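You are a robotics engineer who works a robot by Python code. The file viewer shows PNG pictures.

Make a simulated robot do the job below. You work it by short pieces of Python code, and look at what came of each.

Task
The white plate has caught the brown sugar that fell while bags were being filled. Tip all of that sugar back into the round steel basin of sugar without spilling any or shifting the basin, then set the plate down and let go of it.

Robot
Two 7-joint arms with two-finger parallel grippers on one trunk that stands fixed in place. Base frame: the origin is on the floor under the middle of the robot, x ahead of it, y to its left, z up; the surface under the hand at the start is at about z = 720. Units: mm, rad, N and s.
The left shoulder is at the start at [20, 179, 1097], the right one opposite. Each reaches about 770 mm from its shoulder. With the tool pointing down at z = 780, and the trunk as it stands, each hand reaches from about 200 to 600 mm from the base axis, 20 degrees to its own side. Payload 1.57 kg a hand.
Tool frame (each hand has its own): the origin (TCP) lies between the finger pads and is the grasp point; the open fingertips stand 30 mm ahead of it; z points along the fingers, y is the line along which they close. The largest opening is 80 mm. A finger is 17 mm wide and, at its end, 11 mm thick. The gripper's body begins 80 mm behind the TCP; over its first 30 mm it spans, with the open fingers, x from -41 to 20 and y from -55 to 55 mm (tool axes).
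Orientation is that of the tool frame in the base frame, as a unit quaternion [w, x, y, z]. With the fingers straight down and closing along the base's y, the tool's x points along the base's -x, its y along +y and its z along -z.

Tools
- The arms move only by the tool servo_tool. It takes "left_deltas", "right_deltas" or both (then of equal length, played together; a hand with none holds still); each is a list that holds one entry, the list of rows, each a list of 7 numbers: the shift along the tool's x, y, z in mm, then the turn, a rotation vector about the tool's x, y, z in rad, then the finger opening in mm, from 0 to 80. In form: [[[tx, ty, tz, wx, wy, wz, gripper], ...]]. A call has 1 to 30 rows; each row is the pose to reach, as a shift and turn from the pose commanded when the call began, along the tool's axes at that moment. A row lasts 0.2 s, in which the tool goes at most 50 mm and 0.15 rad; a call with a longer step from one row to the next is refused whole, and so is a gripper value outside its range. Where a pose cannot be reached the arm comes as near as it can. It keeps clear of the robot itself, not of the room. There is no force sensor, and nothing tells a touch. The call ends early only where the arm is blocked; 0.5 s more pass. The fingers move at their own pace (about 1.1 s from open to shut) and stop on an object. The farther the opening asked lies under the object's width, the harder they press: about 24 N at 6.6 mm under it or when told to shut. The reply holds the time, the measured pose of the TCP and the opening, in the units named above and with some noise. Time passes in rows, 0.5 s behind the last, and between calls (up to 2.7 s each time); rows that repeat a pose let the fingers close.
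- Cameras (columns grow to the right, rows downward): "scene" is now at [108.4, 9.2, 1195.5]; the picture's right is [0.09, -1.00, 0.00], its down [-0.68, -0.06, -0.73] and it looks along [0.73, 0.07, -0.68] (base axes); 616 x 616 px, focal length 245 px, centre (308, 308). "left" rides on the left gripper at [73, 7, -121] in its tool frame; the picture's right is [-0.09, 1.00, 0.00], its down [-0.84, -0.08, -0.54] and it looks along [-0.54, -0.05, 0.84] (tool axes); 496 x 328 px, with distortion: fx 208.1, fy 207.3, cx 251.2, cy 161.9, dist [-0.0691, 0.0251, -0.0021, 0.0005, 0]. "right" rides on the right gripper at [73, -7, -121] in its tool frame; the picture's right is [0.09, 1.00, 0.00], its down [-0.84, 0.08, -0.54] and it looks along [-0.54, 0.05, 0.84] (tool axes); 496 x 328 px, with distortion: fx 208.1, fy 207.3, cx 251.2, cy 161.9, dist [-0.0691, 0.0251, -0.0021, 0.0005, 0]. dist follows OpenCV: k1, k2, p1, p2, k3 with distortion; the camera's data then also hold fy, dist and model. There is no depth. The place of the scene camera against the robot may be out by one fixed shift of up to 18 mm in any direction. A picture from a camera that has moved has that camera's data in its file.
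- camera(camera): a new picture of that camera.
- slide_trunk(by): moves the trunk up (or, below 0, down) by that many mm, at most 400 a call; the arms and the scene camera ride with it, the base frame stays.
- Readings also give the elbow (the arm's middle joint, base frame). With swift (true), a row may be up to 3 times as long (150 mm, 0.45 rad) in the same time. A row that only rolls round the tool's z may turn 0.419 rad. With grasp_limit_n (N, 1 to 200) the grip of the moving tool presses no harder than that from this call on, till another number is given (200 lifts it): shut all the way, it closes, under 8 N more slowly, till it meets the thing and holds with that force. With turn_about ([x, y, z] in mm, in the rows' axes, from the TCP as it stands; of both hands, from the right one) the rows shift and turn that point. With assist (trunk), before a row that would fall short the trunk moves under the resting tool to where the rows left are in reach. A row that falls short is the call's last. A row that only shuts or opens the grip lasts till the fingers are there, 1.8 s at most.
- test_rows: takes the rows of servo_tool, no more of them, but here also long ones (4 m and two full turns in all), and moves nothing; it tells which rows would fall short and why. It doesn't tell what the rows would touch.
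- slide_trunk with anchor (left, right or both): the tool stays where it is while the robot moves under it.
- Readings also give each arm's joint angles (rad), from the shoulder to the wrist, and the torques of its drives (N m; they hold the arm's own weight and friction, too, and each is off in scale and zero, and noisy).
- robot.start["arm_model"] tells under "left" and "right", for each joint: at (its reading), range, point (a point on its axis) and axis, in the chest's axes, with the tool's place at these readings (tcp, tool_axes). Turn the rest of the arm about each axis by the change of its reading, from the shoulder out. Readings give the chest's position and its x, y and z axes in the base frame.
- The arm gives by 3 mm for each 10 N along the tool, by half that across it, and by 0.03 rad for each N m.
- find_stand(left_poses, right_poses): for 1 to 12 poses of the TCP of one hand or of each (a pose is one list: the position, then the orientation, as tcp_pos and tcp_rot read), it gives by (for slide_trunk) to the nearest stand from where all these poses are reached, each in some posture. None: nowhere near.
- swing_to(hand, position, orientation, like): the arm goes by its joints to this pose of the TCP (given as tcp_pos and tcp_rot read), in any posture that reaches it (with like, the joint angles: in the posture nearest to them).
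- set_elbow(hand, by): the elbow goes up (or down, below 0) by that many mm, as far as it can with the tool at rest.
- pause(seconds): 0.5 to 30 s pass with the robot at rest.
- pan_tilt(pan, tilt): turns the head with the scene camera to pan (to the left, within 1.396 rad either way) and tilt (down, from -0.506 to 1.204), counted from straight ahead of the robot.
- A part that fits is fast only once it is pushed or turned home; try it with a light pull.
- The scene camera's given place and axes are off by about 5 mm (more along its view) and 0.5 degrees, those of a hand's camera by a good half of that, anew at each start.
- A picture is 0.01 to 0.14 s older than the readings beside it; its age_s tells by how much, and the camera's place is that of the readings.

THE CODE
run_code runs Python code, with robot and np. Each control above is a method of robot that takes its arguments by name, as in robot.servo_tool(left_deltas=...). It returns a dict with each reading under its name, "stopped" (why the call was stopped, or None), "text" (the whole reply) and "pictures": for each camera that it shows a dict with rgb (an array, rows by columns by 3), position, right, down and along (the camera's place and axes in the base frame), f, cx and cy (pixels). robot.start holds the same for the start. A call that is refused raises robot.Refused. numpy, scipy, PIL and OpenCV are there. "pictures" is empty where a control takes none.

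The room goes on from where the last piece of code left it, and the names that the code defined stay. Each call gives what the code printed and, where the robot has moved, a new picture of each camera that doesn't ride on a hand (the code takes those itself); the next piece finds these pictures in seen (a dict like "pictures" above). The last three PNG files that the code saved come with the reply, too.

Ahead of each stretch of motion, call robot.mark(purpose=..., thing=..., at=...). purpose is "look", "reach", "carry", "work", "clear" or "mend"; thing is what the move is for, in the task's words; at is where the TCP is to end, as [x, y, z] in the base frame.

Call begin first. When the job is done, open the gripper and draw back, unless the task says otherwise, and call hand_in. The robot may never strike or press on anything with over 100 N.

Request:
begin()

```text
The code runs in /workdir/runs/start0.
time_s: 0.0
left_tcp_pos: [395.9, 389.0, 1108.2]
left_tcp_rot: [0.0, -0.001, 1.0, -0.001]
left_finger_gap: 79.8
left_joint angles: [-0.463, 2.272, 0.541, 1.276, 2.175, -1.71, 0.099]
left_joint torques: [11.79, 4.96, 3.05, -1.84, 0.06, -0.11, -0.02]
left_elbow: [129.1, 392.6, 1265.2]
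right_tcp_pos: [458.9, -45.2, 1081.4]
right_tcp_rot: [0.0, 0.001, 1.0, 0.0]
right_finger_gap: 80.1
right_joint angles: [1.843, 0.267, -1.302, 1.162, -1.452, 1.981, -2.185]
right_joint torques: [14.26, 0.82, 3.99, 0.1, -0.14, 0.03, 0.06]
right_elbow: [294.5, -232.3, 1180.5]
trunk travel left (down, up): [-150.0, 420.0]
chest position: [0.2, 0.8, 1096.4]
chest axes: [[1.0, 0.0004, 0.0], [-0.0004, 1.0, 0.0], [0.0, 0.0, 1.0]]
head pan, tilt: [0.093, 0.749]
at 0 s; pictures: scene
```

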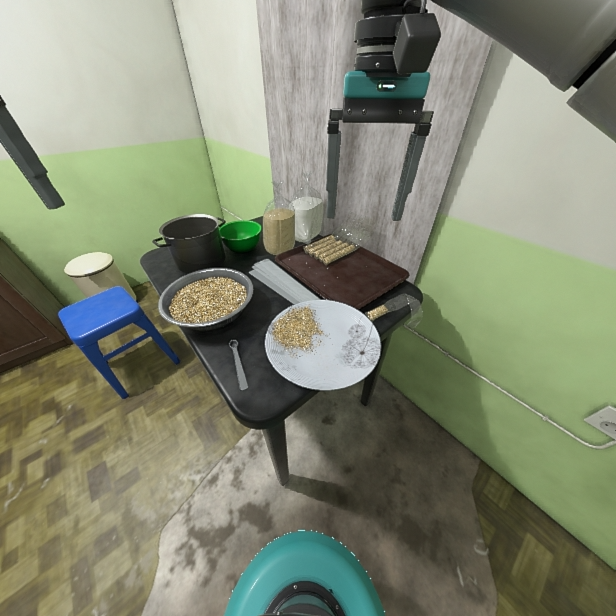

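```python
import numpy as np, json
from PIL import Image
s=robot.start
print(s.keys())
for k,v in s.items():
    if k not in ('pictures',): print(k, v)
p=s['pictures']['scene']
print({k:v for k,v in p.items() if k!='rgb'})
im=Image.fromarray(p['rgb'])
im.crop((130,170,440,440)).resize((1240,1080),Image.LANCZOS).save('a.png')
L=robot.camera(camera='left'); R=robot.camera(camera='right')
print(L['text'])
for n,r in (('left',L),('right',R)):
    q=r['pictures'][n]
    print({k:v for k,v in q.items() if k!='rgb'})
    Image.fromarray(q['rgb']).resize((992*1,656),Image.LANCZOS).save(n+'.png')
```

```text
dict_keys(['stopped', 'text', 'time_s', 'left_tcp_pos', 'left_tcp_rot', 'left_finger_gap', 'left_joint angles', 'left_joint torques', 'left_elbow', 'right_tcp_pos', 'right_tcp_rot', 'right_finger_gap', 'right_joint angles', 'right_joint torques', 'right_elbow', 'trunk travel left (down, up)', 'chest position', 'chest axes', 'head pan, tilt', 'pictures', 'arm_model'])
stopped None
text time_s: 0.0
left_tcp_pos: [395.9, 389.0, 1108.2]
left_tcp_rot: [0.0, -0.001, 1.0, -0.001]
left_finger_gap: 79.8
left_joint angles: [-0.463, 2.272, 0.541, 1.276, 2.175, -1.71, 0.099]
left_joint torques: [11.79, 4.96, 3.05, -1.84, 0.06, -0.11, -0.02]
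left_elbow: [129.1, 392.6, 1265.2]
right_tcp_pos: [458.9, -45.2, 1081.4]
right_tcp_rot: [0.0, 0.001, 1.0, 0.0]
right_finger_gap: 80.1
right_joint angles: [1.843, 0.267, -1.302, 1.162, -1.452, 1.981, -2.185]
right_joint torques: [14.26, 0.82, 3.99, 0.1, -0.14, 0.03, 0.06]
right_elbow: [294.5, -232.3, 1180.5]
trunk travel left (down, up): [-150.0, 420.0]
chest position: [0.2, 0.8, 1096.4]
chest axes: [[1.0, 0.0004, 0.0], [-0.0004, 1.0, 0.0], [0.0, 0.0, 1.0]]
head pan, tilt: [0.093, 0.749]
time_s 0.0
left_tcp_pos [395.9, 389.0, 1108.2]
left_tcp_rot [0.0, -0.001, 1.0, -0.001]
left_finger_gap 79.8
left_joint angles [-0.463, 2.272, 0.541, 1.276, 2.175, -1.71, 0.099]
left_joint torques [11.79, 4.96, 3.05, -1.84, 0.06, -0.11, -0.02]
left_elbow [129.1, 392.6, 1265.2]
right_tcp_pos [458.9, -45.2, 1081.4]
right_tcp_rot [0.0, 0.001, 1.0, 0.0]
right_finger_gap 80.1
right_joint angles [1.843, 0.267, -1.302, 1.162, -1.452, 1.981, -2.185]
right_joint torques [14.26, 0.82, 3.99, 0.1, -0.14, 0.03, 0.06]
right_elbow [294.5, -232.3, 1180.5]
trunk travel left (down, up) [-150.0, 420.0]
chest position [0.2, 0.8, 1096.4]
chest axes [[1.0, 0.0004, 0.0], [-0.0004, 1.0, 0.0], [0.0, 0.0, 1.0]]
head pan, tilt [0.093, 0.749]
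arm_model {'left': {'at': [-0.46164, 2.27294, 0.54123, 1.27636, 2.17451, -1.71077, 0.09861], 'range': [[-1.15192, 2.96706], [-0.40143, 2.56563], [-2.56563, 2.56563], [0.03491, 2.51327], [-2.86234, 2.86234], [-2.00713, 2.00713], [-3.00197, 3.00197]], 'point': [[20.0, 113.2, 0.0], [20.0, 179.2, 0.0], [45.1, 245.9, 50.5], [130.5, 392.1, 167.6], [215.3, 407.2, 195.5], [395.4, 389.5, 221.0], [395.4, 389.5, 166.0]], 'axis': [[0.0, -1.0, 0.0], [0.8953, 0.0, -0.4454], [-0.2877, -0.7634, -0.5783], [0.1698, 0.5536, -0.8153], [-0.9855, 0.0969, -0.1395], [-0.0979, -0.9952, 0.0002], [0.0001, 0.0001, 1.0]], 'slides': [False, False, False, False, False, False, False], 'tcp': [395.4, 389.4, 11.0], 'tool_axes': [[-1.0, -0.0006, 0.0001], [-0.0006, 1.0, -0.0001], [-0.0001, -0.0001, -1.0]]}, 'right': {'at': [1.84272, 0.26756, -1.30289, 1.16169, -1.45159, 1.98182, -2.18568], 'range': [[-1.15192, 2.96706], [-0.40143, 2.56563], [-2.56563, 2.56563], [0.03491, 2.51327], [-2.86234, 2.86234], [-2.00713, 2.00713], [-3.00197, 3.00197]], 'point': [[20.0, -113.2, 0.0], [20.0, -179.2, 0.0], [101.2, -202.3, 22.6], [295.5, -229.9, 84.6], [363.2, -182.9, 122.1], [460.0, -46.1, 195.1], [460.0, -46.1, 140.1]], 'axis': [[0.0, -1.0, 0.0], [0.2686, 0.0, -0.9633], [0.929, -0.2643, 0.259], [-0.3264, -0.2554, 0.9101], [0.5296, 0.7481, 0.3998], [-0.8162, 0.5777, 0.0001], [0.0001, 0.0004, -1.0]], 'slides': [False, False, False, False, False, False, False], 'tcp': [460.0, -46.0, -14.9], 'tool_axes': [[-1.0, 0.0011, -0.0001], [0.0011, 1.0, 0.0004], [0.0001, 0.0004, -1.0]]}}
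{'position': array([ 108.4,    9.2, 1195.5]), 'right': array([ 0.0935, -0.9956,  0.    ]), 'down': array([-0.6772, -0.0636, -0.733 ]), 'along': array([ 0.7298,  0.0685, -0.6802]), 'f': 245.4, 'cx': 308.0, 'cy': 308.0, 'age_s': 0.089}
taken
{'position': array([ 321.8,  395.6, 1227.7]), 'right': array([ 9.030e-02,  9.959e-01, -2.000e-04]), 'down': array([ 0.8367, -0.0758,  0.5423]), 'along': array([ 0.5401, -0.0491, -0.8402]), 'f': 208.1, 'cx': 251.2, 'cy': 161.9, 'fy': 207.3, 'dist': array([-0.0691,  0.0251, -0.0021,  0.0005,  0.    ]), 'model': 'radial', 'age_s': 0.086}
{'position': array([ 386.6,  -53.1, 1203.4]), 'right': array([-0.0922,  0.9957,  0.0011]), 'down': array([0.837 , 0.0768, 0.5418]), 'along': array([ 0.5394,  0.0509, -0.8405]), 'f': 208.1, 'cx': 251.2, 'cy': 161.9, 'fy': 207.3, 'dist': array([-0.0691,  0.0251, -0.0021,  0.0005,  0.    ]), 'model': 'radial', 'age_s': 0.094}
at 0 s; pictures: a.png, left.png, right.png
```

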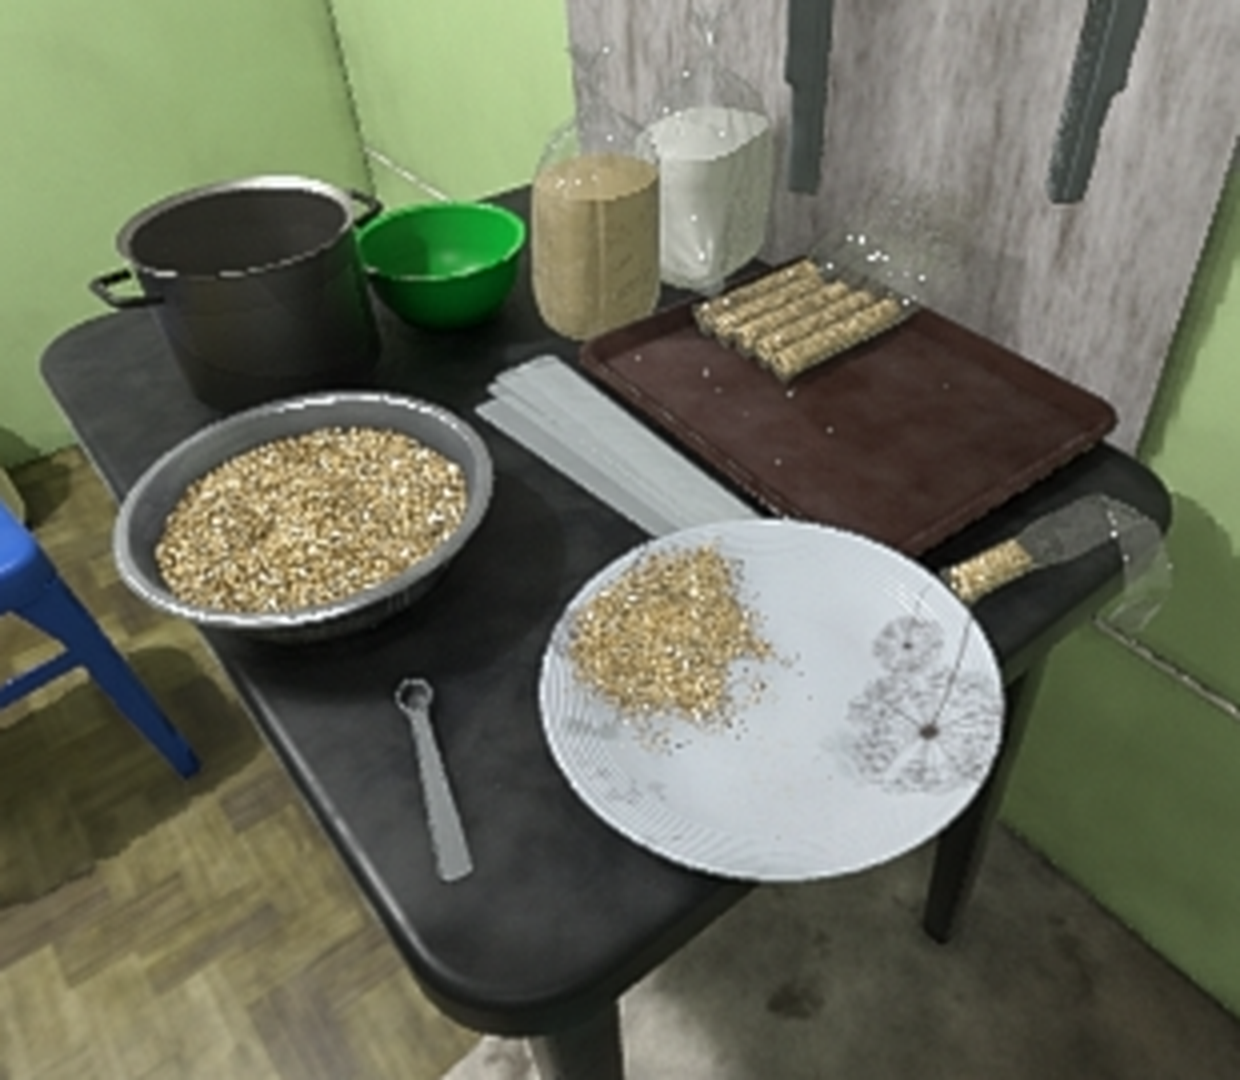

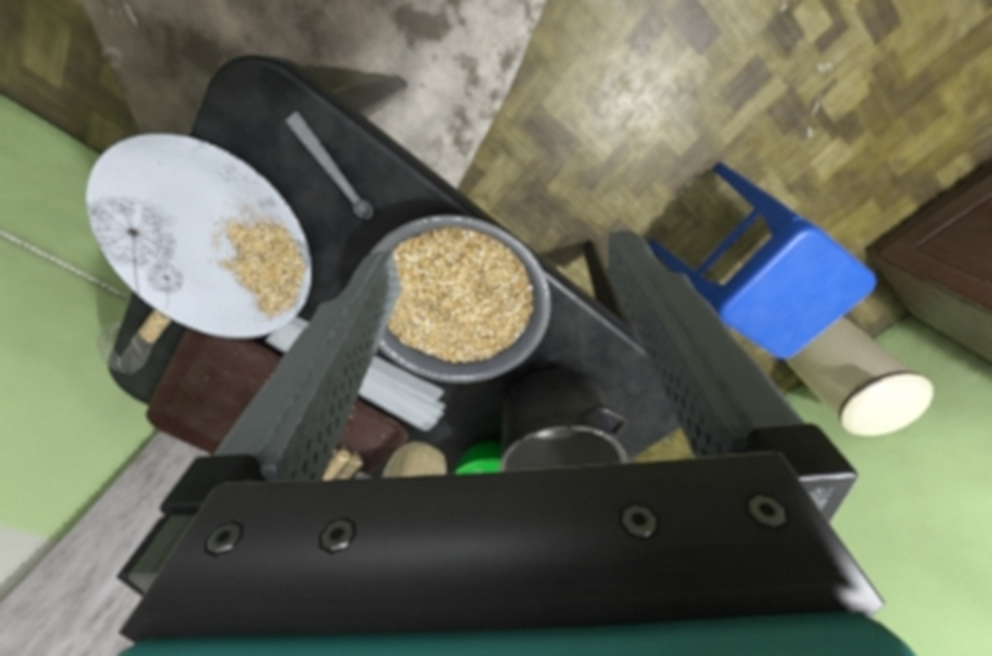

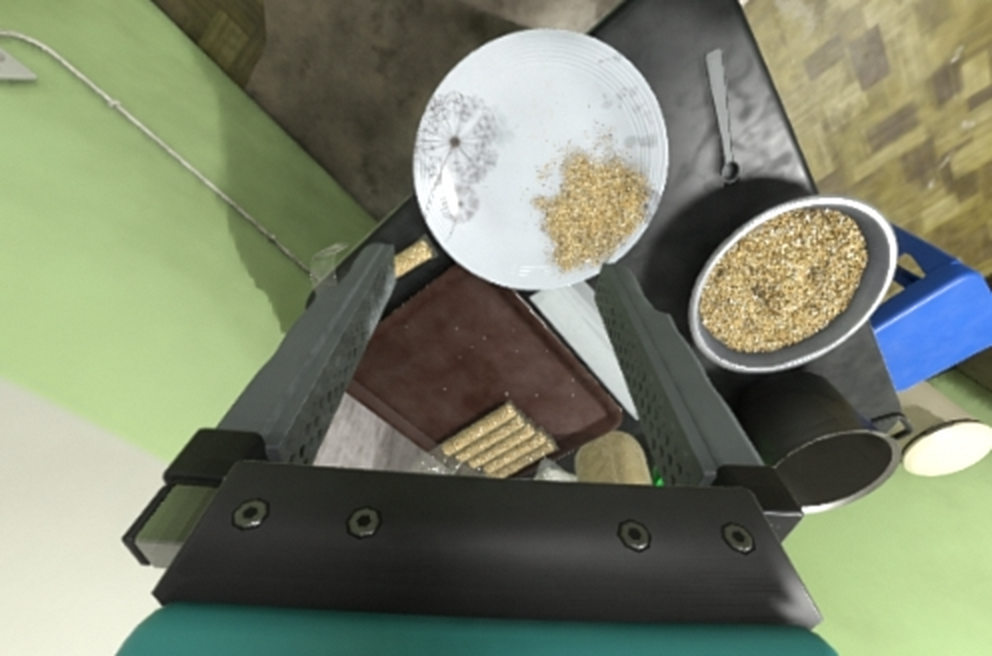

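```python
import cv2
from scipy.optimize import least_squares
from scipy.spatial.transform import Rotation as Rot
from scipy import ndimage as ndi
cams={'scene':robot.start['pictures']['scene'],'left':L['pictures']['left'],'right':R['pictures']['right']}
def proj(c,P):
    P=np.atleast_2d(np.array(P,float))-c['position']
    x=P@c['right']; y=P@c['down']; z=P@c['along']
    x=x/z;y=y/z
    if 'dist' in c:
        k1,k2,p1,p2,k3=c['dist']; r2=x*x+y*y
        d=1+k1*r2+k2*r2*r2+k3*r2**3
        x,y=x*d+2*p1*x*y+p2*(r2+2*x*x), y*d+p1*(r2+2*y*y)+2*p2*x*y
    return np.stack([c['cx']+c['f']*x, c['cy']+c.get('fy',c['f'])*y],1)
def ray(c,uv):
    uv=np.atleast_2d(np.array(uv,float))
    if 'dist' in c:
        K=np.array([[c['f'],0,c['cx']],[0,c['fy'],c['cy']],[0,0,1]])
        n=cv2.undistortPointsIter(uv.reshape(-1,1,2),K,np.array(c['dist']),None,None,(3,100,1e-9)).reshape(-1,2)
    else: n=(uv-[c['cx'],c['cy']])/c['f']
    d=n[:,:1]*c['right']+n[:,1:]*c['down']+c['along']
    return d/np.linalg.norm(d,axis=1,keepdims=True)
def atz(c,uv,z):
    d=ray(c,uv); t=(z-c['position'][2])/d[:,2]
    return c['position']+d*t[:,None]
def tri(obs):
    A=np.zeros((3,3));b=np.zeros(3)
    for c,uv in obs:
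        d=ray(c,uv)[0];M=np.eye(3)-np.outer(d,d);A+=M;b+=M@c['position']
    P=np.linalg.solve(A,b)
    return P,[ (proj(c,P)[0]-uv).round(1) for c,uv in obs]
def crop(c,box,s,name,marks=None):
    im=np.array(Image.fromarray(c['rgb']).crop(box).resize(((box[2]-box[0])*s,(box[3]-box[1])*s),Image.BICUBIC))
    for M,col in (marks or []):
        for u,v in M:
            cv2.circle(im,(int(round((u-box[0]+.5)*s)),int(round((v-box[1]+.5)*s))),1,col,-1)
    Image.fromarray(im).save(name)
crop(cams['right'],(180,0,470,200),5,'right.png')
crop(cams['left'],(30,20,300,210),5,'left.png')
crop(cams['scene'],(150,255,430,435),5,'a.png')
```

```text
at 0 s; pictures: right.png, left.png, a.png
```

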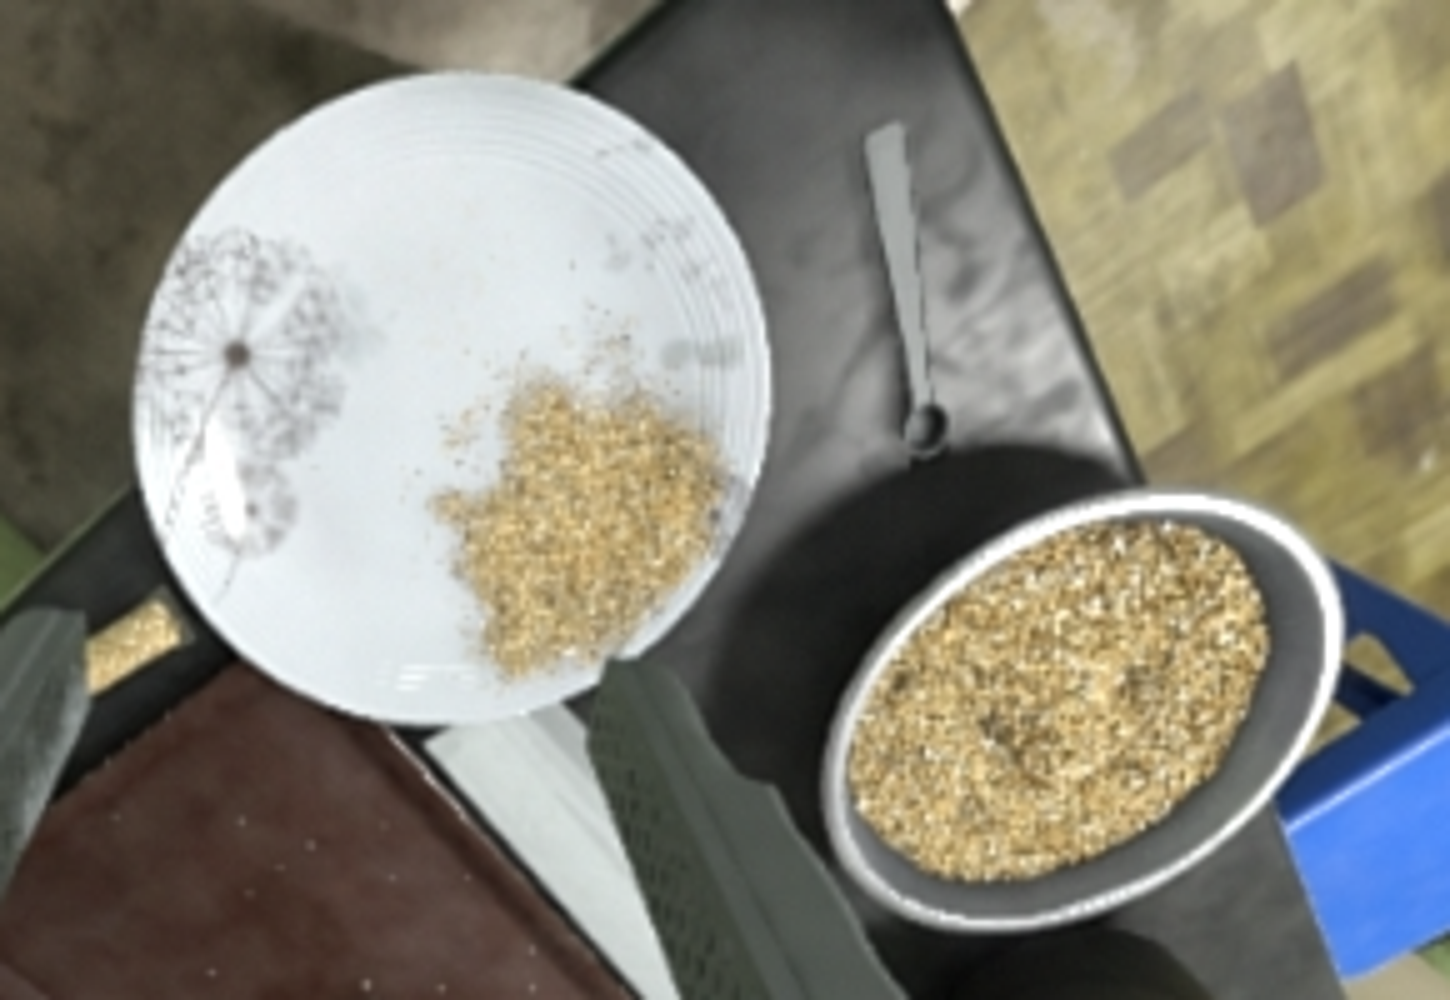

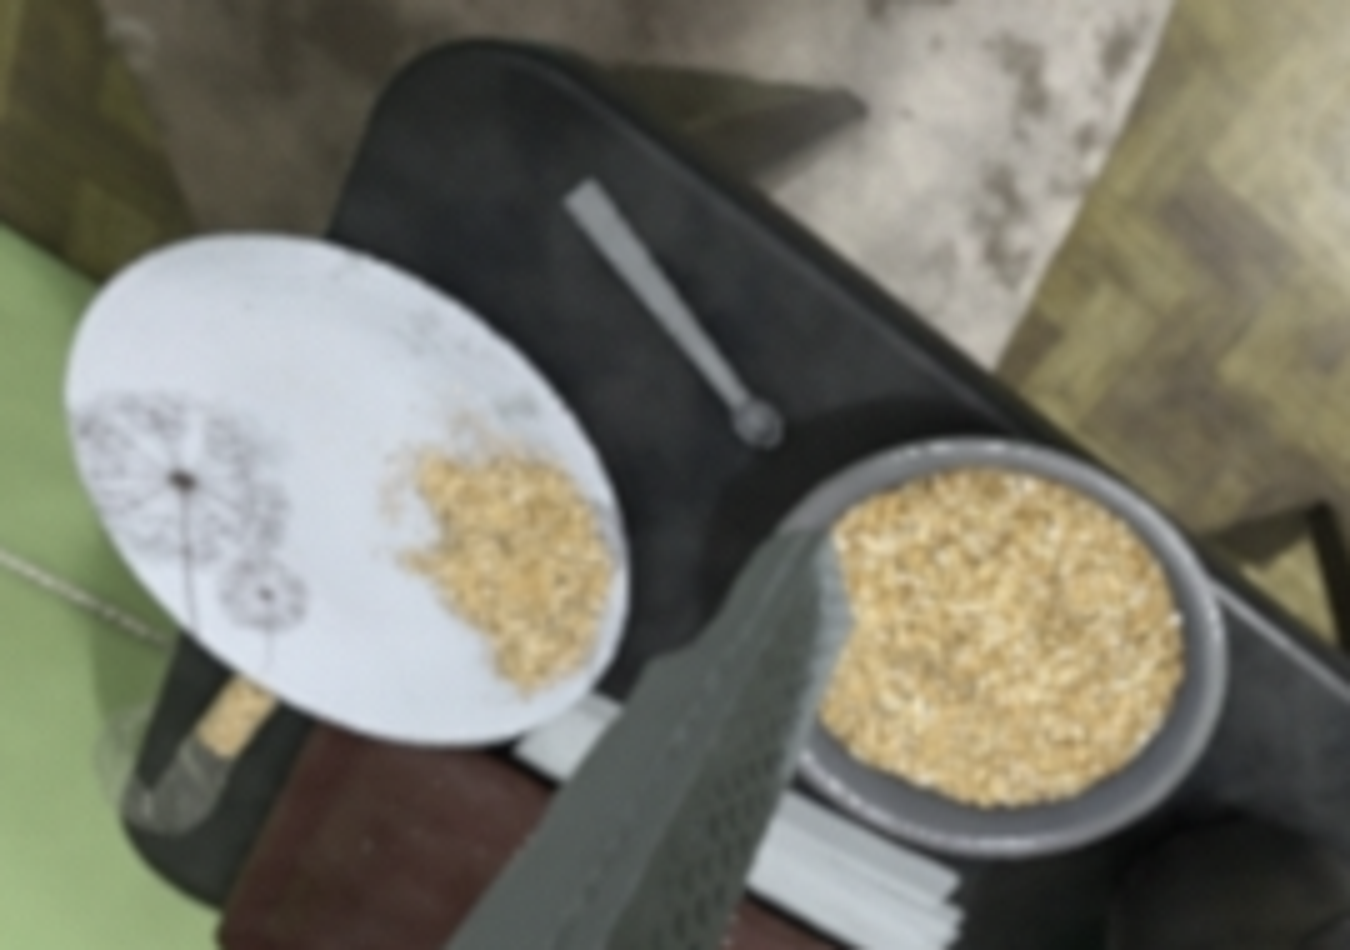

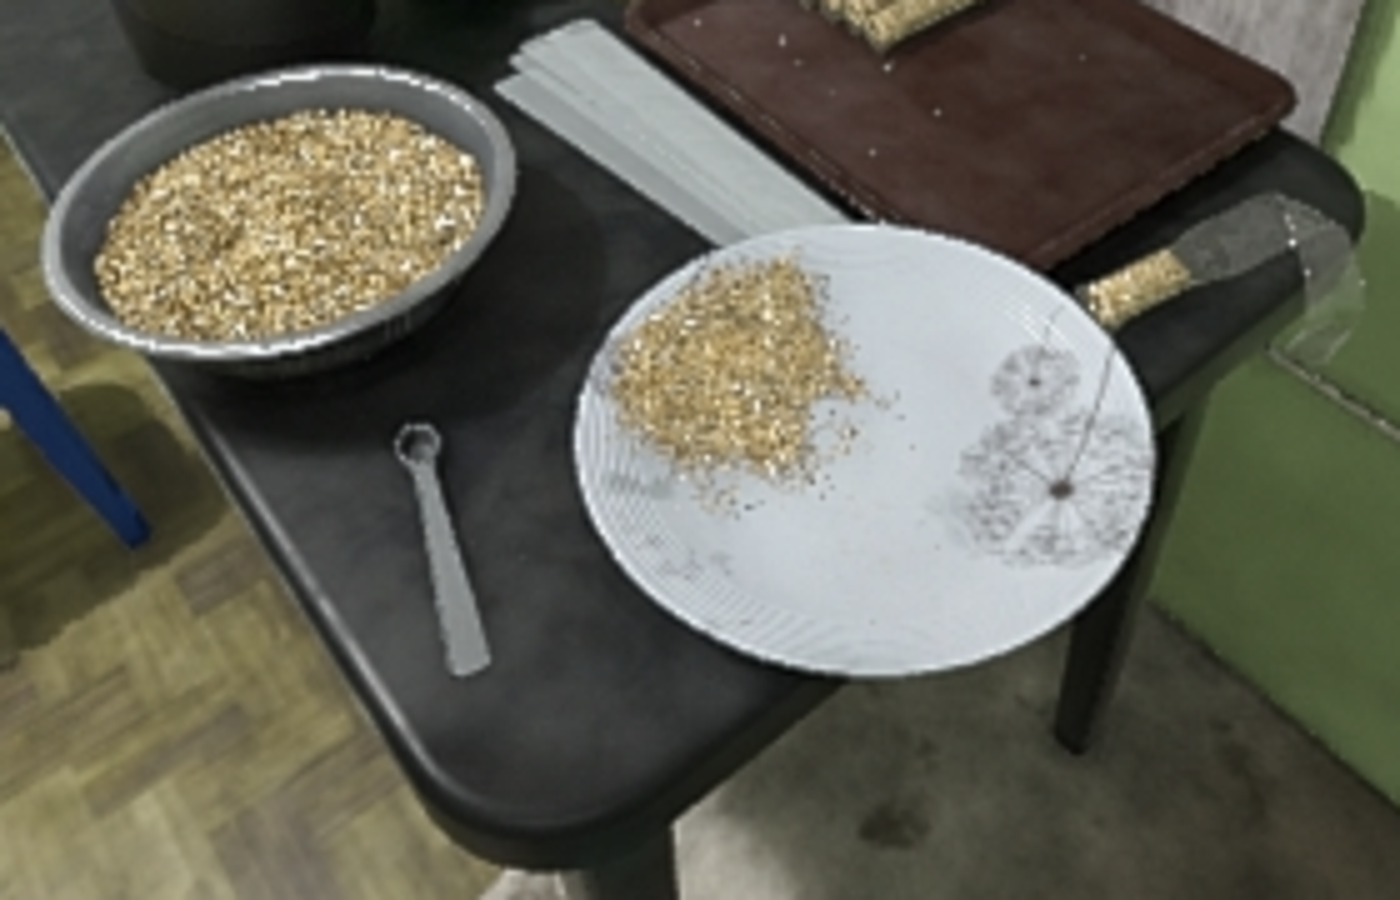

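```python
def fromcrop(pts,box,s): return np.array(pts,float)/s+np.array(box[:2])-0.5
bR=(180,0);bL=(30,20);bS=(150,255)
plate={'right':fromcrop([(460,71),(350,88),(250,153),(170,265),(134,410),(165,565),(250,668),(420,724),(560,700),(700,597),(755,490),(771,390),(742,260),(670,152),(570,88)],bR,5),
'left':fromcrop([(250,233),(140,258),(66,380),(100,520),(190,638),(320,723),(450,747),(560,712),(630,580),(590,450),(490,328),(380,258)],bL,5),
'scene':fromcrop([(860,224),(720,248),(620,320),(574,440),(610,555),(720,642),(880,677),(1030,643),(1125,560),(1157,460),(1120,350),(1040,275),(950,237)],bS,5)}
basin={'right':fromcrop([(1170,488),(1060,508),(950,570),(870,665),(821,790),(860,885),(990,931),(1130,900),(1260,810),(1335,690),(1340,600),(1280,518)],bR,5),
'left':fromcrop([(980,435),(870,458),(1100,465),(1190,545),(1227,650),(1190,760),(1100,835),(990,858),(880,832),(810,782)],bL,5),
'scene':fromcrop([(340,64),(220,80),(110,145),(42,250),(80,322),(220,361),(350,335),(460,270),(517,170),(480,105),(420,75)],bS,5)}
def fitcirc(d,x0,names):
    def f(x):
        r=[]
        for n in names:
            P=atz(cams[n],d[n],x[2]); r+=list(np.hypot(P[:,0]-x[0],P[:,1]-x[1])-x[3])
        return r
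    o=least_squares(f,x0); return o.x.round(1), np.std(o.fun).round(2)
for names in (['left','right'],['left','right','scene'],['scene','right'],['scene','left']):
    print(names,'plate',fitcirc(plate,[450,0,740,130],names),'basin',fitcirc(basin,[500,250,800,120],names))
for n in cams:
    for z in (740,750):
        P=atz(cams[n],plate[n],z)
        o=least_squares(lambda x:np.hypot(P[:,0]-x[0],P[:,1]-x[1])-x[2],[450,0,130]);print(n,z,o.x.round(1),np.std(o.fun).round(2))
feat={'dand1':((237,354),(181,480),(1061,489)),'dand2':((253,511),(265,595),(1035,382)),'spoonend':((884,130),(579,191),(471,672)),'spoonbowl':((926,428),(758,423),(417,444))}
for k,(a,b,c) in feat.items():
    o=[(cams['right'],fromcrop(a,bR,5)),(cams['left'],fromcrop(b,bL,5)),(cams['scene'],fromcrop(c,bS,5))]
    print(k,tri(o[:2]),tri(o))
# table edges
print('near edge R',atz(cams['right'],fromcrop([(665,0),(570,85),(130,490),(0,610)],bR,5),715))
print('left edge R',atz(cams['right'],fromcrop([(948,0),(1040,220),(1145,480),(1340,990)],bR,5),715))
print('near edge L',atz(cams['left'],fromcrop([(375,110),(328,235),(180,635),(125,790)],bL,5),715))
print('left edge L',atz(cams['left'],fromcrop([(600,70),(800,210),(1050,420),(1340,665)],bL,5),715))
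print('near edge S',atz(cams['scene'],fromcrop([(650,790),(780,680),(1160,400),(1300,290)],bS,5),720))
```

```text
['left', 'right'] plate (array([488.8,  -3.7, 744. , 137.4]), np.float64(2.72)) basin (array([584.8, 310.5, 777.5, 120.4]), np.float64(2.53))
['left', 'right', 'scene'] plate (array([487.3,   2.7, 751.2, 135.3]), np.float64(5.23)) basin (array([581.4, 312. , 784.9, 118.8]), np.float64(5.58))
['scene', 'right'] plate (array([492.3,   3.4, 745.1, 136.9]), np.float64(5.42)) basin (array([587.2, 316. , 780.1, 120.2]), np.float64(6.06))
['scene', 'left'] plate (array([478.7,  11.5, 763. , 132.5]), np.float64(1.14)) basin (array([570.7, 312.7, 795.7, 116.6]), np.float64(1.93))
scene 740 [498.1  11.7 139.1] 0.36
scene 750 [489.6  11.7 136. ] 0.35
left 740 [486.8  -7.7 139.6] 1.5
left 750 [483.4   0.5 136.7] 1.47
right 740 [492.3  -2.9 138. ] 1.15
right 750 [490.  -4. 135.] 1.13
dand1 (array([460.09381597, -97.58974073, 731.17241728]), [array([-0.1, -1.7]), array([0.7, 1.3])]) (array([458.87558427, -88.81127392, 740.35731643]), [array([ 3.7, -1.3]), array([0.9, 1.8]), array([3.6, 0.7])])
dand2 (array([527.02275386, -87.87395225, 731.85982991]), [array([-0.1, -1.5]), array([0.5, 1.2])]) (array([524.70107343, -80.03357652, 739.76891385]), [array([ 3.2, -1.2]), array([0.7, 1.5]), array([3.1, 0.4])])
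spoonend (array([352.5016598 , 154.4988484 , 719.11796679]), [array([ 0.4, -1.8]), array([0.7, 1.5])]) (array([352.49994855, 158.67687419, 726.16055025]), [array([ 3.9, -1.6]), array([1.1, 1.6]), array([3.4, 0.9])])
spoonbowl (array([462.32297966, 210.22352642, 726.35999578]), [array([ 0.1, -1.1]), array([0.3, 0.9])]) (array([460.7272122 , 214.14287891, 734.18343569]), [array([ 3.7, -0.8]), array([0.8, 1.1]), array([3.3, 1. ])])
near edge R [[ 323.17136163   58.42146056  715.        ]
 [ 353.80722761   27.6590156   715.        ]
 [ 530.57170511 -146.76212249  715.        ]
 [ 596.43799581 -213.31799408  715.        ]]
left edge R [[311.75490108 166.37676882 715.        ]
 [379.08734453 234.00620858 715.        ]
 [478.10959684 332.80101445 715.        ]
 [782.55778952 636.86821226 715.        ]]
near edge L [[ 308.22945697   72.60262171  715.        ]
 [ 354.65298776   26.61264185  715.        ]
 [ 550.32298937 -169.65039253  715.        ]
 [ 655.67790272 -275.1796749   715.        ]]
left edge L [[304.48649628 177.76490189 715.        ]
 [368.34270095 250.79021883 715.        ]
 [475.77185018 352.28060988 715.        ]
 [631.41941027 500.27986109 715.        ]]
near edge S [[ 314.71481105   84.45046508  720.        ]
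 [ 365.58327595   38.58376031  720.        ]
 [ 537.13681487 -138.93216149  720.        ]
 [ 626.68502124 -226.9295472   720.        ]]
at 0 s; pictures: none, as the robot has not moved
```

```python
def adj(c,x):
    c=dict(c); Rr=Rot.from_rotvec(x[3:6]).as_matrix()
    c['position']=c['position']+x[:3]
    for k in('right','down','along'): c[k]=Rr@c[k]
    return c
names=['right','left','scene']; boxes={'right':bR,'left':bL,'scene':bS}
def f(x):
    cs={n:adj(cams[n],x[6*i:6*i+6]) for i,n in enumerate(names)}
    r=[]
    for i,n in enumerate(names):
        r+=list(x[6*i:6*i+3]/(10 if n=='scene' else 2.5))+list(x[6*i+3:6*i+6]/(0.007 if n=='scene' else 0.006))
        for d,o in((plate,x[18:22]),(basin,x[22:26])):
            P=atz(cs[n],d[n],o[2]); r+=list((np.hypot(P[:,0]-o[0],P[:,1]-o[1])-o[3])/1.2)
    for j,(k,v) in enumerate(feat.items()):
        for n,uv in zip(names,v):
            r+=list((proj(cs[n],x[26+3*j:29+3*j])[0]-fromcrop(uv,boxes[n],5))/0.4)
    r.append((x[26+8]-722)/2)
    return np.array(r)
x0=np.r_[np.zeros(18),489,-3,744,137,585,310,778,120,460,-97,731,527,-88,731,352,154,720,462,210,726]
o=least_squares(f,x0);x=o.x
np.set_printoptions(suppress=True,precision=3,linewidth=160)
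print(x[:18].reshape(3,6));print(x[18:22],x[22:26]);print(x[26:].reshape(-1,3));print(np.std(o.fun))
camadj={n:x[6*i:6*i+6] for i,n in enumerate(names)}
cs={n:adj(cams[n],camadj[n]) for n in names}
print('near edge R',atz(cs['right'],fromcrop([(665,0),(570,85),(130,490),(0,610)],bR,5),712))
print('near edge L',atz(cs['left'],fromcrop([(375,110),(328,235),(180,635),(125,790)],bL,5),716))
sug={'right':fromcrop([(1160,520),(1230,550),(1270,640),(1215,770),(1120,845),(990,882),(900,850)],bR,5),
'left':fromcrop([(980,470),(1100,505),(1183,640),(1140,745),(1010,806),(900,778),(825,715),(850,510)],bL,5),
'scene':fromcrop([(96,270),(140,185),(230,130),(340,108),(430,130),(482,190)],bS,5)}
def g(x):
    r=[]
    for n in names:
        P=atz(cs[n],sug[n],x[0]); r+=list(np.hypot(P[:,0]-o.x[22],P[:,1]-o.x[23])-x[1])
    return r
oo=least_squares(g,[760,100]);print('sugar level',oo.x,np.std(oo.fun))
print('sugar on plate',atz(cs['right'],fromcrop([(432,505),(530,380),(610,320),(660,400),(725,480),(680,580),(590,650),(505,680),(460,570)],bR,5),732))
# pot etc.
print('pot rim', tri([(cs['scene'],(130+240/4,170+228/4)),(cs['left'],(564/2,455/2)),(cs['right'],(828/2,470/2))]))

AM=robot.start['arm_model']
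def fk(side,q,chest=np.array([0.2,0.8,1096.4])):
    m=AM[side]; Rm=np.eye(3); t=np.zeros(3); pts=[];axs=[]
    for a,p,q0,qi in zip(m['axis'],m['point'],m['at'],q):
        a=np.array(a)/np.linalg.norm(a);p=np.array(p)
        pts.append(Rm@p+t+chest);axs.append(Rm@a)
        Rj=Rot.from_rotvec(a*(qi-q0)).as_matrix()
        t=t+Rm@(p-Rj@p); Rm=Rm@Rj
    return Rm@np.array(m['tcp'])+t+chest, Rm@np.array(m['tool_axes']).T, np.array(pts),np.array(axs)
def ik(side,P,Rt,q0,dz=0,w=0.3):
    m=AM[side];lo,hi=np.array(m['range']).T
    ch=np.array([0.2,0.8,1096.4+dz])
    def f(q):
        p,r,_,_=fk(side,q,ch)
        return np.r_[p-P,200*Rot.from_matrix(r@Rt.T).as_rotvec(),w*(q-q0)]
    o=least_squares(f,np.clip(q0,lo+.031,hi-.031),bounds=(lo+.03,hi-.03),max_nfev=60)
    return o.x,np.linalg.norm(o.fun[:6])
def ori(psi,pitch,yup=1,roll=0):
    psi,pitch=np.radians([psi,pitch])
    z=np.array([np.cos(psi)*np.cos(pitch),np.sin(psi)*np.cos(pitch),-np.sin(pitch)])
    y=yup*np.array([np.cos(psi)*np.sin(pitch),np.sin(psi)*np.sin(pitch),np.cos(pitch)])
    return np.stack([np.cross(y,z),y,z],1)@Rot.from_rotvec([0,0,np.radians(roll)]).as_matrix()
def quat(Rm): q=Rot.from_matrix(Rm).as_quat(); return [float(v) for v in (q[3],q[0],q[1],q[2])]
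def mat(q): return Rot.from_quat([q[1],q[2],q[3],q[0]]).as_matrix()
```

```text
[[-3.295  1.996  0.629  0.001  0.004  0.004]
 [ 3.47  -1.436 -0.192  0.004  0.008  0.006]
 [-2.803 -8.968  3.759 -0.003  0.011 -0.003]]
[485.799  -0.233 744.471 136.864] [579.462 312.001 779.651 119.589]
[[458.626 -94.224 731.009]
 [525.828 -85.178 729.475]
 [349.524 156.671 721.571]
 [458.573 212.967 729.23 ]]
0.9153129758121175
near edge R [[ 316.817   61.545  712.   ]
 [ 347.848   30.635  712.   ]
 [ 526.481 -144.23   712.   ]
 [ 592.879 -210.792  712.   ]]
near edge L [[ 309.468   74.384  716.   ]
 [ 355.91    29.242  716.   ]
 [ 550.594 -162.374  716.   ]
 [ 654.705 -264.701  716.   ]]
sugar level [761.385  98.772] 1.68919079616307
sugar on plate [[514.778  -3.612 732.   ]
 [456.761  31.12  732.   ]
 [429.552  60.262 732.   ]
 [458.978  88.971 732.   ]
 [489.867 126.894 732.   ]
 [538.402 118.488 732.   ]
 [578.212  83.3   732.   ]
 [598.383  44.342 732.   ]
 [544.056  13.575 732.   ]]
pot rim (array([800.952, 438.867, 848.072]), [array([-1.1,  1.7]), array([-0.6,  3.8]), array([-0.5, -1.8])])
at 0 s; pictures: none, as the robot has not moved
```

```python
C=np.array([486,-1,744.]);B=np.array([580,312,780.])
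rng=np.random.default_rng(0)
def margin(side,q):
    lo,hi=np.array(AM[side]['range']).T; return np.minimum(q-lo,hi-q)
def sols(side,P,Rt,dz,n=14):
    lo,hi=np.array(AM[side]['range']).T; out=[]
    for i in range(n):
        q0=np.array(AM[side]['at']) if i==0 else rng.uniform(lo,hi)
        q,e=ik(side,P,Rt,q0,dz,w=0.02)
        if e<1: out.append(q)
    return out
def hd(psi): return np.array([np.cos(np.radians(psi)),np.sin(np.radians(psi)),0])
for side in('left','right'):
  for psi in (25,45):
    for yup in(1,-1):
      for dz in(-140,0):
        P=C-hd(psi)*118+[0,0,-9]
        S=sols(side,P,ori(psi,20,yup),dz,10)
        print(side,psi,yup,dz,len(S))
        S.sort(key=lambda q:-margin(side,q).min())
        for q in S[:2]: print('    ',q.round(2),margin(side,q).min().round(2),fk(side,q,np.array([0,0,1096.4+dz]))[2][3].round())
```

```text
left 25 1 -140 4
     [ 1.73 -0.36 -2.2   1.81 -2.17  1.96 -2.04] 0.04 [284.  54. 980.]
     [ 0.02 -0.37 -0.93  1.81 -1.36 -1.51 -0.6 ] 0.03 [ 42.  52. 694.]
left 25 1 0 3
     [ 0.21 -0.14 -1.16  1.41 -1.09 -1.62 -0.04] 0.26 [ 91. 112. 821.]
     [-0.07 -0.32 -0.81  1.41 -1.47 -1.28 -0.14] 0.08 [ 21.  67. 826.]
left 25 -1 -140 5
     [ 0.24 -0.24 -1.08  1.81 -1.16 -1.77  2.62] 0.17 [ 99.  87. 690.]
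     [ 0.14 -0.29 -1.01  1.81  1.89  1.66 -0.56] 0.11 [ 72.  72. 689.]
left 25 -1 0 5
     [ 0.51 -0.07 -1.52  1.41  2.46  1.88  0.17] 0.13 [162. 130. 845.]
     [-0.1  -0.36 -0.77  1.41  1.62  1.24 -0.14] 0.05 [ 14.  59. 830.]
left 45 1 -140 0
left 45 1 0 0
left 45 -1 -140 0
left 45 -1 0 0
right 25 1 -140 9
     [-0.15  0.36 -0.4   2.47  0.08 -0.96  1.78] 0.04 [   4. -271.  679.]
     [ 1.49  0.83 -2.23  2.47 -0.38 -1.25 -2.85] 0.04 [ 232. -378.  921.]
right 25 1 0 8
     [-0.04  0.65 -0.82  2.03 -0.6  -0.54  2.66] 0.34 [  28. -339.  852.]
     [ 1.01  0.74 -2.14  2.03 -0.75 -1.13 -2.71] 0.29 [ 209. -357.  961.]
right 25 -1 -140 6
     [ 0.44  0.9  -1.1   2.47 -0.24 -1.03 -0.45] 0.04 [ 118. -391.  780.]
     [-0.3  -0.25 -0.1   2.47  0.32 -1.1  -2.13] 0.04 [ -36. -104.  679.]
right 25 -1 0 6
     [-0.21  0.48 -0.57  2.03 -0.32 -0.43 -0.95] 0.48 [ -13. -299.  832.]
     [-0.17  0.53 -0.64  2.03 -0.42 -0.46 -0.79] 0.48 [  -2. -312.  837.]
right 45 1 -140 7
     [ 0.13  0.97 -0.51  2.27  0.79 -0.5   1.7 ] 0.25 [  68. -411.  784.]
     [-0.06  0.47 -0.08  2.27  0.98 -0.94  1.16] 0.25 [  32. -309.  694.]
right 45 1 0 4
     [ 0.72  1.   -1.6   1.86  1.86  0.32  0.68] 0.65 [ 139. -409.  960.]
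     [ 0.72  1.   -1.59  1.86 -1.28 -0.32 -2.46] 0.54 [ 138. -409.  960.]
right 45 -1 -140 4
     [ 0.76  1.21 -1.28  2.27  0.07 -0.32 -0.52] 0.25 [ 114. -442.  869.]
     [ 1.48  1.18 -2.1   2.27 -0.58 -0.39  0.29] 0.25 [ 153. -439.  930.]
right 45 -1 0 3
     [ 0.26  0.93 -0.99  1.86 -0.43 -0.06 -0.38] 0.65 [  84. -398.  913.]
     [ 0.1   0.85 -0.77  1.86  1.05 -0.12 -1.96] 0.65 [  62. -384.  892.]
at 0 s; pictures: none, as the robot has not moved
```

```python
from scipy.spatial.transform import Slerp
def Rz(d): return Rot.from_euler('z',d,degrees=True).as_matrix()
RP=137.
def grasp_pose(psi,gam,yup,rg=118,dzg=-9): return C-hd(psi)*rg+[0,0,dzg], ori(psi,gam,yup)
def pour_pose(G,beta,phi,theta,lip):
    # beta: heading (as the plate first lay) of the rim point that goes lowest; phi: its world heading
    Rw=Rot.from_rotvec(np.radians(theta)*hd(phi+90)).as_matrix()@Rz(phi-beta)
    lip0=C+hd(beta)*RP
    return lip+Rw@(G[0]-lip0), Rw@G[1]
def interp(A,Bb,n):
    s=Slerp([0,1],Rot.from_matrix([A[1],Bb[1]]))
    return [(A[0]+(Bb[0]-A[0])*t,s(t).as_matrix()) for t in np.linspace(0,1,n+1)[1:]]
sh=np.array([20,-179.])
for psi,beta in((45,48),(30,48),(30,55),(25,55),(25,60)):
    G=grasp_pose(psi,20,-1)
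    for th in(60,70,80):
        best=[]
        for phi in range(40,130,10):
            P,Rt=pour_pose(G,beta,phi,th,B-hd(phi)*30+[0,0,10]); W=P-210*Rt[:,2]
            best.append((round(np.linalg.norm(W[:2]-sh)),phi,round(W[2])))
        print(psi,beta,th,min(best),[b[0] for b in best])
q=np.array(AM['right']['at']);q[3]=0.04;pts=fk('right',q)[2];print(np.linalg.norm(pts[5]-pts[1]))
for e in (0.2,0.4,0.6,0.8): q[3]=e;pts=fk('right',q)[2];print(e,np.linalg.norm(pts[5]-pts[1]))
```

```text
45 48 60 (543, 50, 1213) [544, 543, 551, 566, 588, 616, 647, 681, 716]
45 48 70 (618, 50, 1236) [620, 618, 621, 628, 640, 655, 673, 693, 714]
45 48 80 (695, 60, 1246) [699, 696, 695, 696, 698, 702, 707, 713, 721]
30 48 60 (528, 70, 1200) [562, 542, 531, 528, 534, 550, 573, 602, 635]
30 48 70 (590, 80, 1222) [634, 616, 602, 593, 590, 593, 601, 615, 634]
30 48 80 (638, 110, 1231) [710, 692, 676, 662, 651, 643, 639, 638, 641]
30 55 60 (516, 80, 1188) [577, 549, 529, 517, 516, 524, 542, 567, 599]
30 55 70 (568, 90, 1209) [647, 621, 599, 583, 572, 568, 572, 582, 598]
30 55 80 (606, 110, 1217) [719, 695, 672, 651, 634, 620, 610, 606, 606]
25 55 60 (505, 80, 1177) [590, 557, 531, 513, 505, 508, 521, 544, 574]
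25 55 70 (552, 100, 1197) [657, 626, 600, 578, 562, 553, 552, 559, 574]
25 55 80 (583, 120, 1205) [726, 698, 671, 646, 623, 605, 592, 584, 583]
25 60 60 (495, 90, 1164) [604, 567, 535, 511, 498, 495, 503, 522, 550]
25 60 70 (535, 100, 1183) [668, 634, 602, 575, 554, 540, 535, 539, 551]
25 60 80 (560, 120, 1190) [735, 703, 671, 641, 614, 592, 574, 564, 560]
561.073656925842
0.2 562.9053564569928
0.4 560.1403424078255
0.6 551.787604715915
0.8 537.9310196490808
at 0 s; pictures: none, as the robot has not moved
```

```python
def rows_from(cur,poses,grip):
    P0,R0=cur; out=[]
    g=np.broadcast_to(grip,(len(poses),))
    for (P,Rt),gi in zip(poses,g):
        out.append([float(v) for v in np.r_[R0.T@(P-P0),Rot.from_matrix(R0.T@Rt).as_rotvec(),gi]])
    return out
st=robot.start
cur=(np.array(st['right_tcp_pos']),mat(st['right_tcp_rot']))
DZ=100
def plan(psi,yup,gam=20):
    G=grasp_pose(psi,gam,yup); pre=(G[0]-80*G[1][:,2],G[1])
    s0=(cur[0]+[0,0,DZ],cur[1])
    path=interp(s0,pre,6)+[G,(G[0]+[0,0,80],G[1])]
    p0=pour_pose(G,50,62,0,B-hd(62)*35+[0,0,45])
    path+=interp(path[-1],p0,3)
    for th,beta,phi,h in((15,50,64,35),(30,50,68,22),(45,50,72,12),(55,52,78,10),(62,54,85,10),(68,56,92,10)):
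        path.append(pour_pose(G,beta,phi,th,B-hd(55)*35+[0,0,h]))
    return path
for yup in(1,-1):
    path=plan(28,yup)
    q=np.array(st['right_joint angles']); prev=(cur[0]+[0,0,DZ],cur[1])
    print('yup',yup)
    for ps in path:
        for s_ in interp(prev,ps,5): q,e=ik('right',s_[0],s_[1],q,DZ,w=1.0)
        prev=ps
        print(ps[0].round(),q.round(2),round(e,1),fk('right',q,np.array([0,0,1096.4+DZ]))[2][[3,5]].round().ravel())
    r=robot.test_rows(right_deltas=[rows_from(cur,[(p-[0,0,DZ],r_) for p,r_ in path],40)])
    print(r['text'])
```

```text
yup 1
[ 435.  -53. 1112.] [ 1.64  0.55 -1.26  1.68 -1.51  1.7  -1.84] 0.0 [ 281. -309. 1224.  409.  -90. 1317.]
[ 411.  -61. 1042.] [ 1.42  0.79 -1.26  2.04 -1.72  1.4  -1.59] 0.0 [ 244. -366. 1172.  355. -128. 1233.]
[387. -68. 972.] [ 1.14  0.97 -1.31  2.28 -2.12  1.1  -1.32] 0.0 [ 192. -405. 1126.  299. -157. 1141.]
[363. -76. 902.] [ 0.74  1.07 -1.32  2.34 -2.74  0.81 -0.98] 0.0 [ 136. -422. 1081.  244. -177. 1043.]
[339. -84. 832.] [-0.32  0.63 -0.42  2.19 -2.83  0.57 -1.58] 0.0 [ -31. -341.  958.  190. -186.  940.]
[315. -92. 762.] [-0.47  0.44 -0.38  1.85 -2.83  0.02 -1.68] 0.0 [ -79. -295.  947.  141. -185.  834.]
[382. -56. 735.] [-0.21  0.33 -0.48  1.59 -2.83  0.03 -1.69] 0.0 [ -13. -260.  917.  207. -150.  807.]
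[382. -56. 815.] [-0.3   0.32 -0.36  1.94 -2.83  0.33 -1.71] 0.0 [ -37. -260.  921.  207. -150.  887.]
[391. -10. 815.] [-0.22  0.24 -0.44  1.88 -2.83  0.37 -1.77] 0.0 [ -16. -238.  912.  223. -115.  887.]
[400.  37. 816.] [-0.13  0.17 -0.51  1.8  -2.83  0.39 -1.81] 0.0 [   7. -215.  906.  240.  -79.  887.]
[409.  84. 816.] [-0.04  0.1  -0.59  1.7  -2.83  0.41 -1.83] 0.0 [  33. -193.  904.  257.  -43.  888.]
[415.  87. 870.] [ 0.09  0.04 -0.53  1.9  -2.83  0.98 -1.88] 17.3 [  69. -177.  908.  291.  -43.  983.]
[437.  98. 917.] [ 1.14  0.36 -1.53  1.87 -2.6   1.12 -0.86] 0.0 [ 277. -255. 1079.  323.   11. 1071.]
[462. 125. 960.] [ 1.34  0.14 -1.49  1.59 -2.24  1.31 -1.12] 0.0 [ 305. -190. 1133.  367.   73. 1140.]
[482. 149. 985.] [ 1.45 -0.06 -1.49  1.3  -2.11  1.4  -1.36] 0.0 [ 307. -135. 1164.  394.  121. 1174.]
[ 498.  166. 1000.] [ 1.51 -0.2  -1.5   1.06 -2.06  1.42 -1.59] 0.0 [ 299.  -93. 1182.  410.  153. 1191.]
[ 508.  183. 1010.] [ 1.55 -0.33 -1.52  0.85 -2.04  1.42 -1.79] 0.0 [ 286.  -57. 1192.  415.  180. 1199.]
right hand would fall short: row 12, 13, 14, 15, 16, 17 (row 12: the arm would meet the robot's body; short by 28.0 mm and 0.14 rad; another posture of the arm reaches the last pose; with assist the robot looks for a place from which the rows are in reach)
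yup -1
[ 435.  -53. 1112.] [ 1.73  0.44 -1.37  1.69 -1.63  1.83 -2.2 ] 0.0 [ 291. -277. 1246.  389.  -35. 1316.]
[ 411.  -61. 1042.] [ 1.63  0.55 -1.52  2.09 -1.95  1.71 -2.24] 0.0 [ 283. -306. 1215.  318.  -39. 1229.]
[387. -68. 972.] [ 1.52  0.61 -1.79  2.35 -2.44  1.63 -2.27] 0.0 [ 274. -324. 1178.  253.  -58. 1133.]
[363. -76. 902.] [ 1.79  0.25 -2.54  2.38 -2.83  1.48 -1.82] 10.8 [ 304. -236. 1235.  203.  -79. 1040.]
[339. -84. 832.] [ 1.55  0.11 -2.54  2.24 -2.83  1.65 -2.05] 73.0 [ 311. -194. 1166.  177.  -49.  981.]
[315. -92. 762.] [ 1.37  0.05 -2.54  2.07 -2.83  1.63 -2.37] 136.2 [ 301. -177. 1116.  166.  -30.  934.]
[382. -56. 735.] [ 1.37  0.02 -2.54  1.76 -2.83  1.31 -2.46] 125.9 [ 301. -169. 1115.  238.  -15.  902.]
[382. -56. 815.] [ 1.58  0.04 -2.54  2.06 -2.83  1.45 -2.36] 108.9 [ 312. -173. 1176.  218.  -27.  969.]
[391. -10. 815.] [ 1.6  -0.07 -2.54  1.98 -2.83  1.37 -2.37] 101.3 [ 310. -144. 1181.  225.   -3.  967.]
[400.  37. 816.] [ 1.61 -0.16 -2.54  1.88 -2.83  1.27 -2.38] 94.8 [ 306. -117. 1184.  235.   23.  964.]
[409.  84. 816.] [ 1.61 -0.25 -2.54  1.77 -2.83  1.15 -2.4 ] 89.1 [ 299.  -93. 1185.  248.   50.  961.]
[415.  87. 870.] [ 1.62  0.16 -2.27  1.9  -2.83  0.87 -2.97] 37.8 [ 312. -204. 1194.  293.    6. 1024.]
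[437.  98. 917.] [ 1.91  0.02 -2.41  1.87 -2.66  0.63 -2.97] 0.0 [ 302. -167. 1274.  323.   11. 1071.]
[462. 125. 960.] [ 2.19 -0.25 -2.54  1.78 -2.38  0.38 -2.97] 35.4 [ 260.  -90. 1339.  335.   51. 1121.]
[482. 149. 985.] [ 2.28 -0.33 -2.54  1.76 -2.38  0.37 -2.97] 74.4 [ 241.  -69. 1354.  329.   69. 1138.]
[ 498.  166. 1000.] [ 2.33 -0.37 -2.54  1.75 -2.46  0.34 -2.97] 100.1 [ 229.  -59. 1362.  327.   77. 1149.]
[ 508.  183. 1010.] [ 2.35 -0.37 -2.54  1.73 -2.59  0.3  -2.97] 118.5 [ 226.  -58. 1366.  332.   80. 1159.]
right hand would fall short: row 4, 5, 6, 7, 8, 9, 10, 11, 12, 13, 14, 15, 16, 17 (row 4: joint 3, 5 at its end (1 is at the shoulder); short by 8.0 mm and 0.035 rad; another posture of the arm reaches the last pose; with assist the robot looks for a place from which the rows are in reach)
at 0 s; pictures: scene
```

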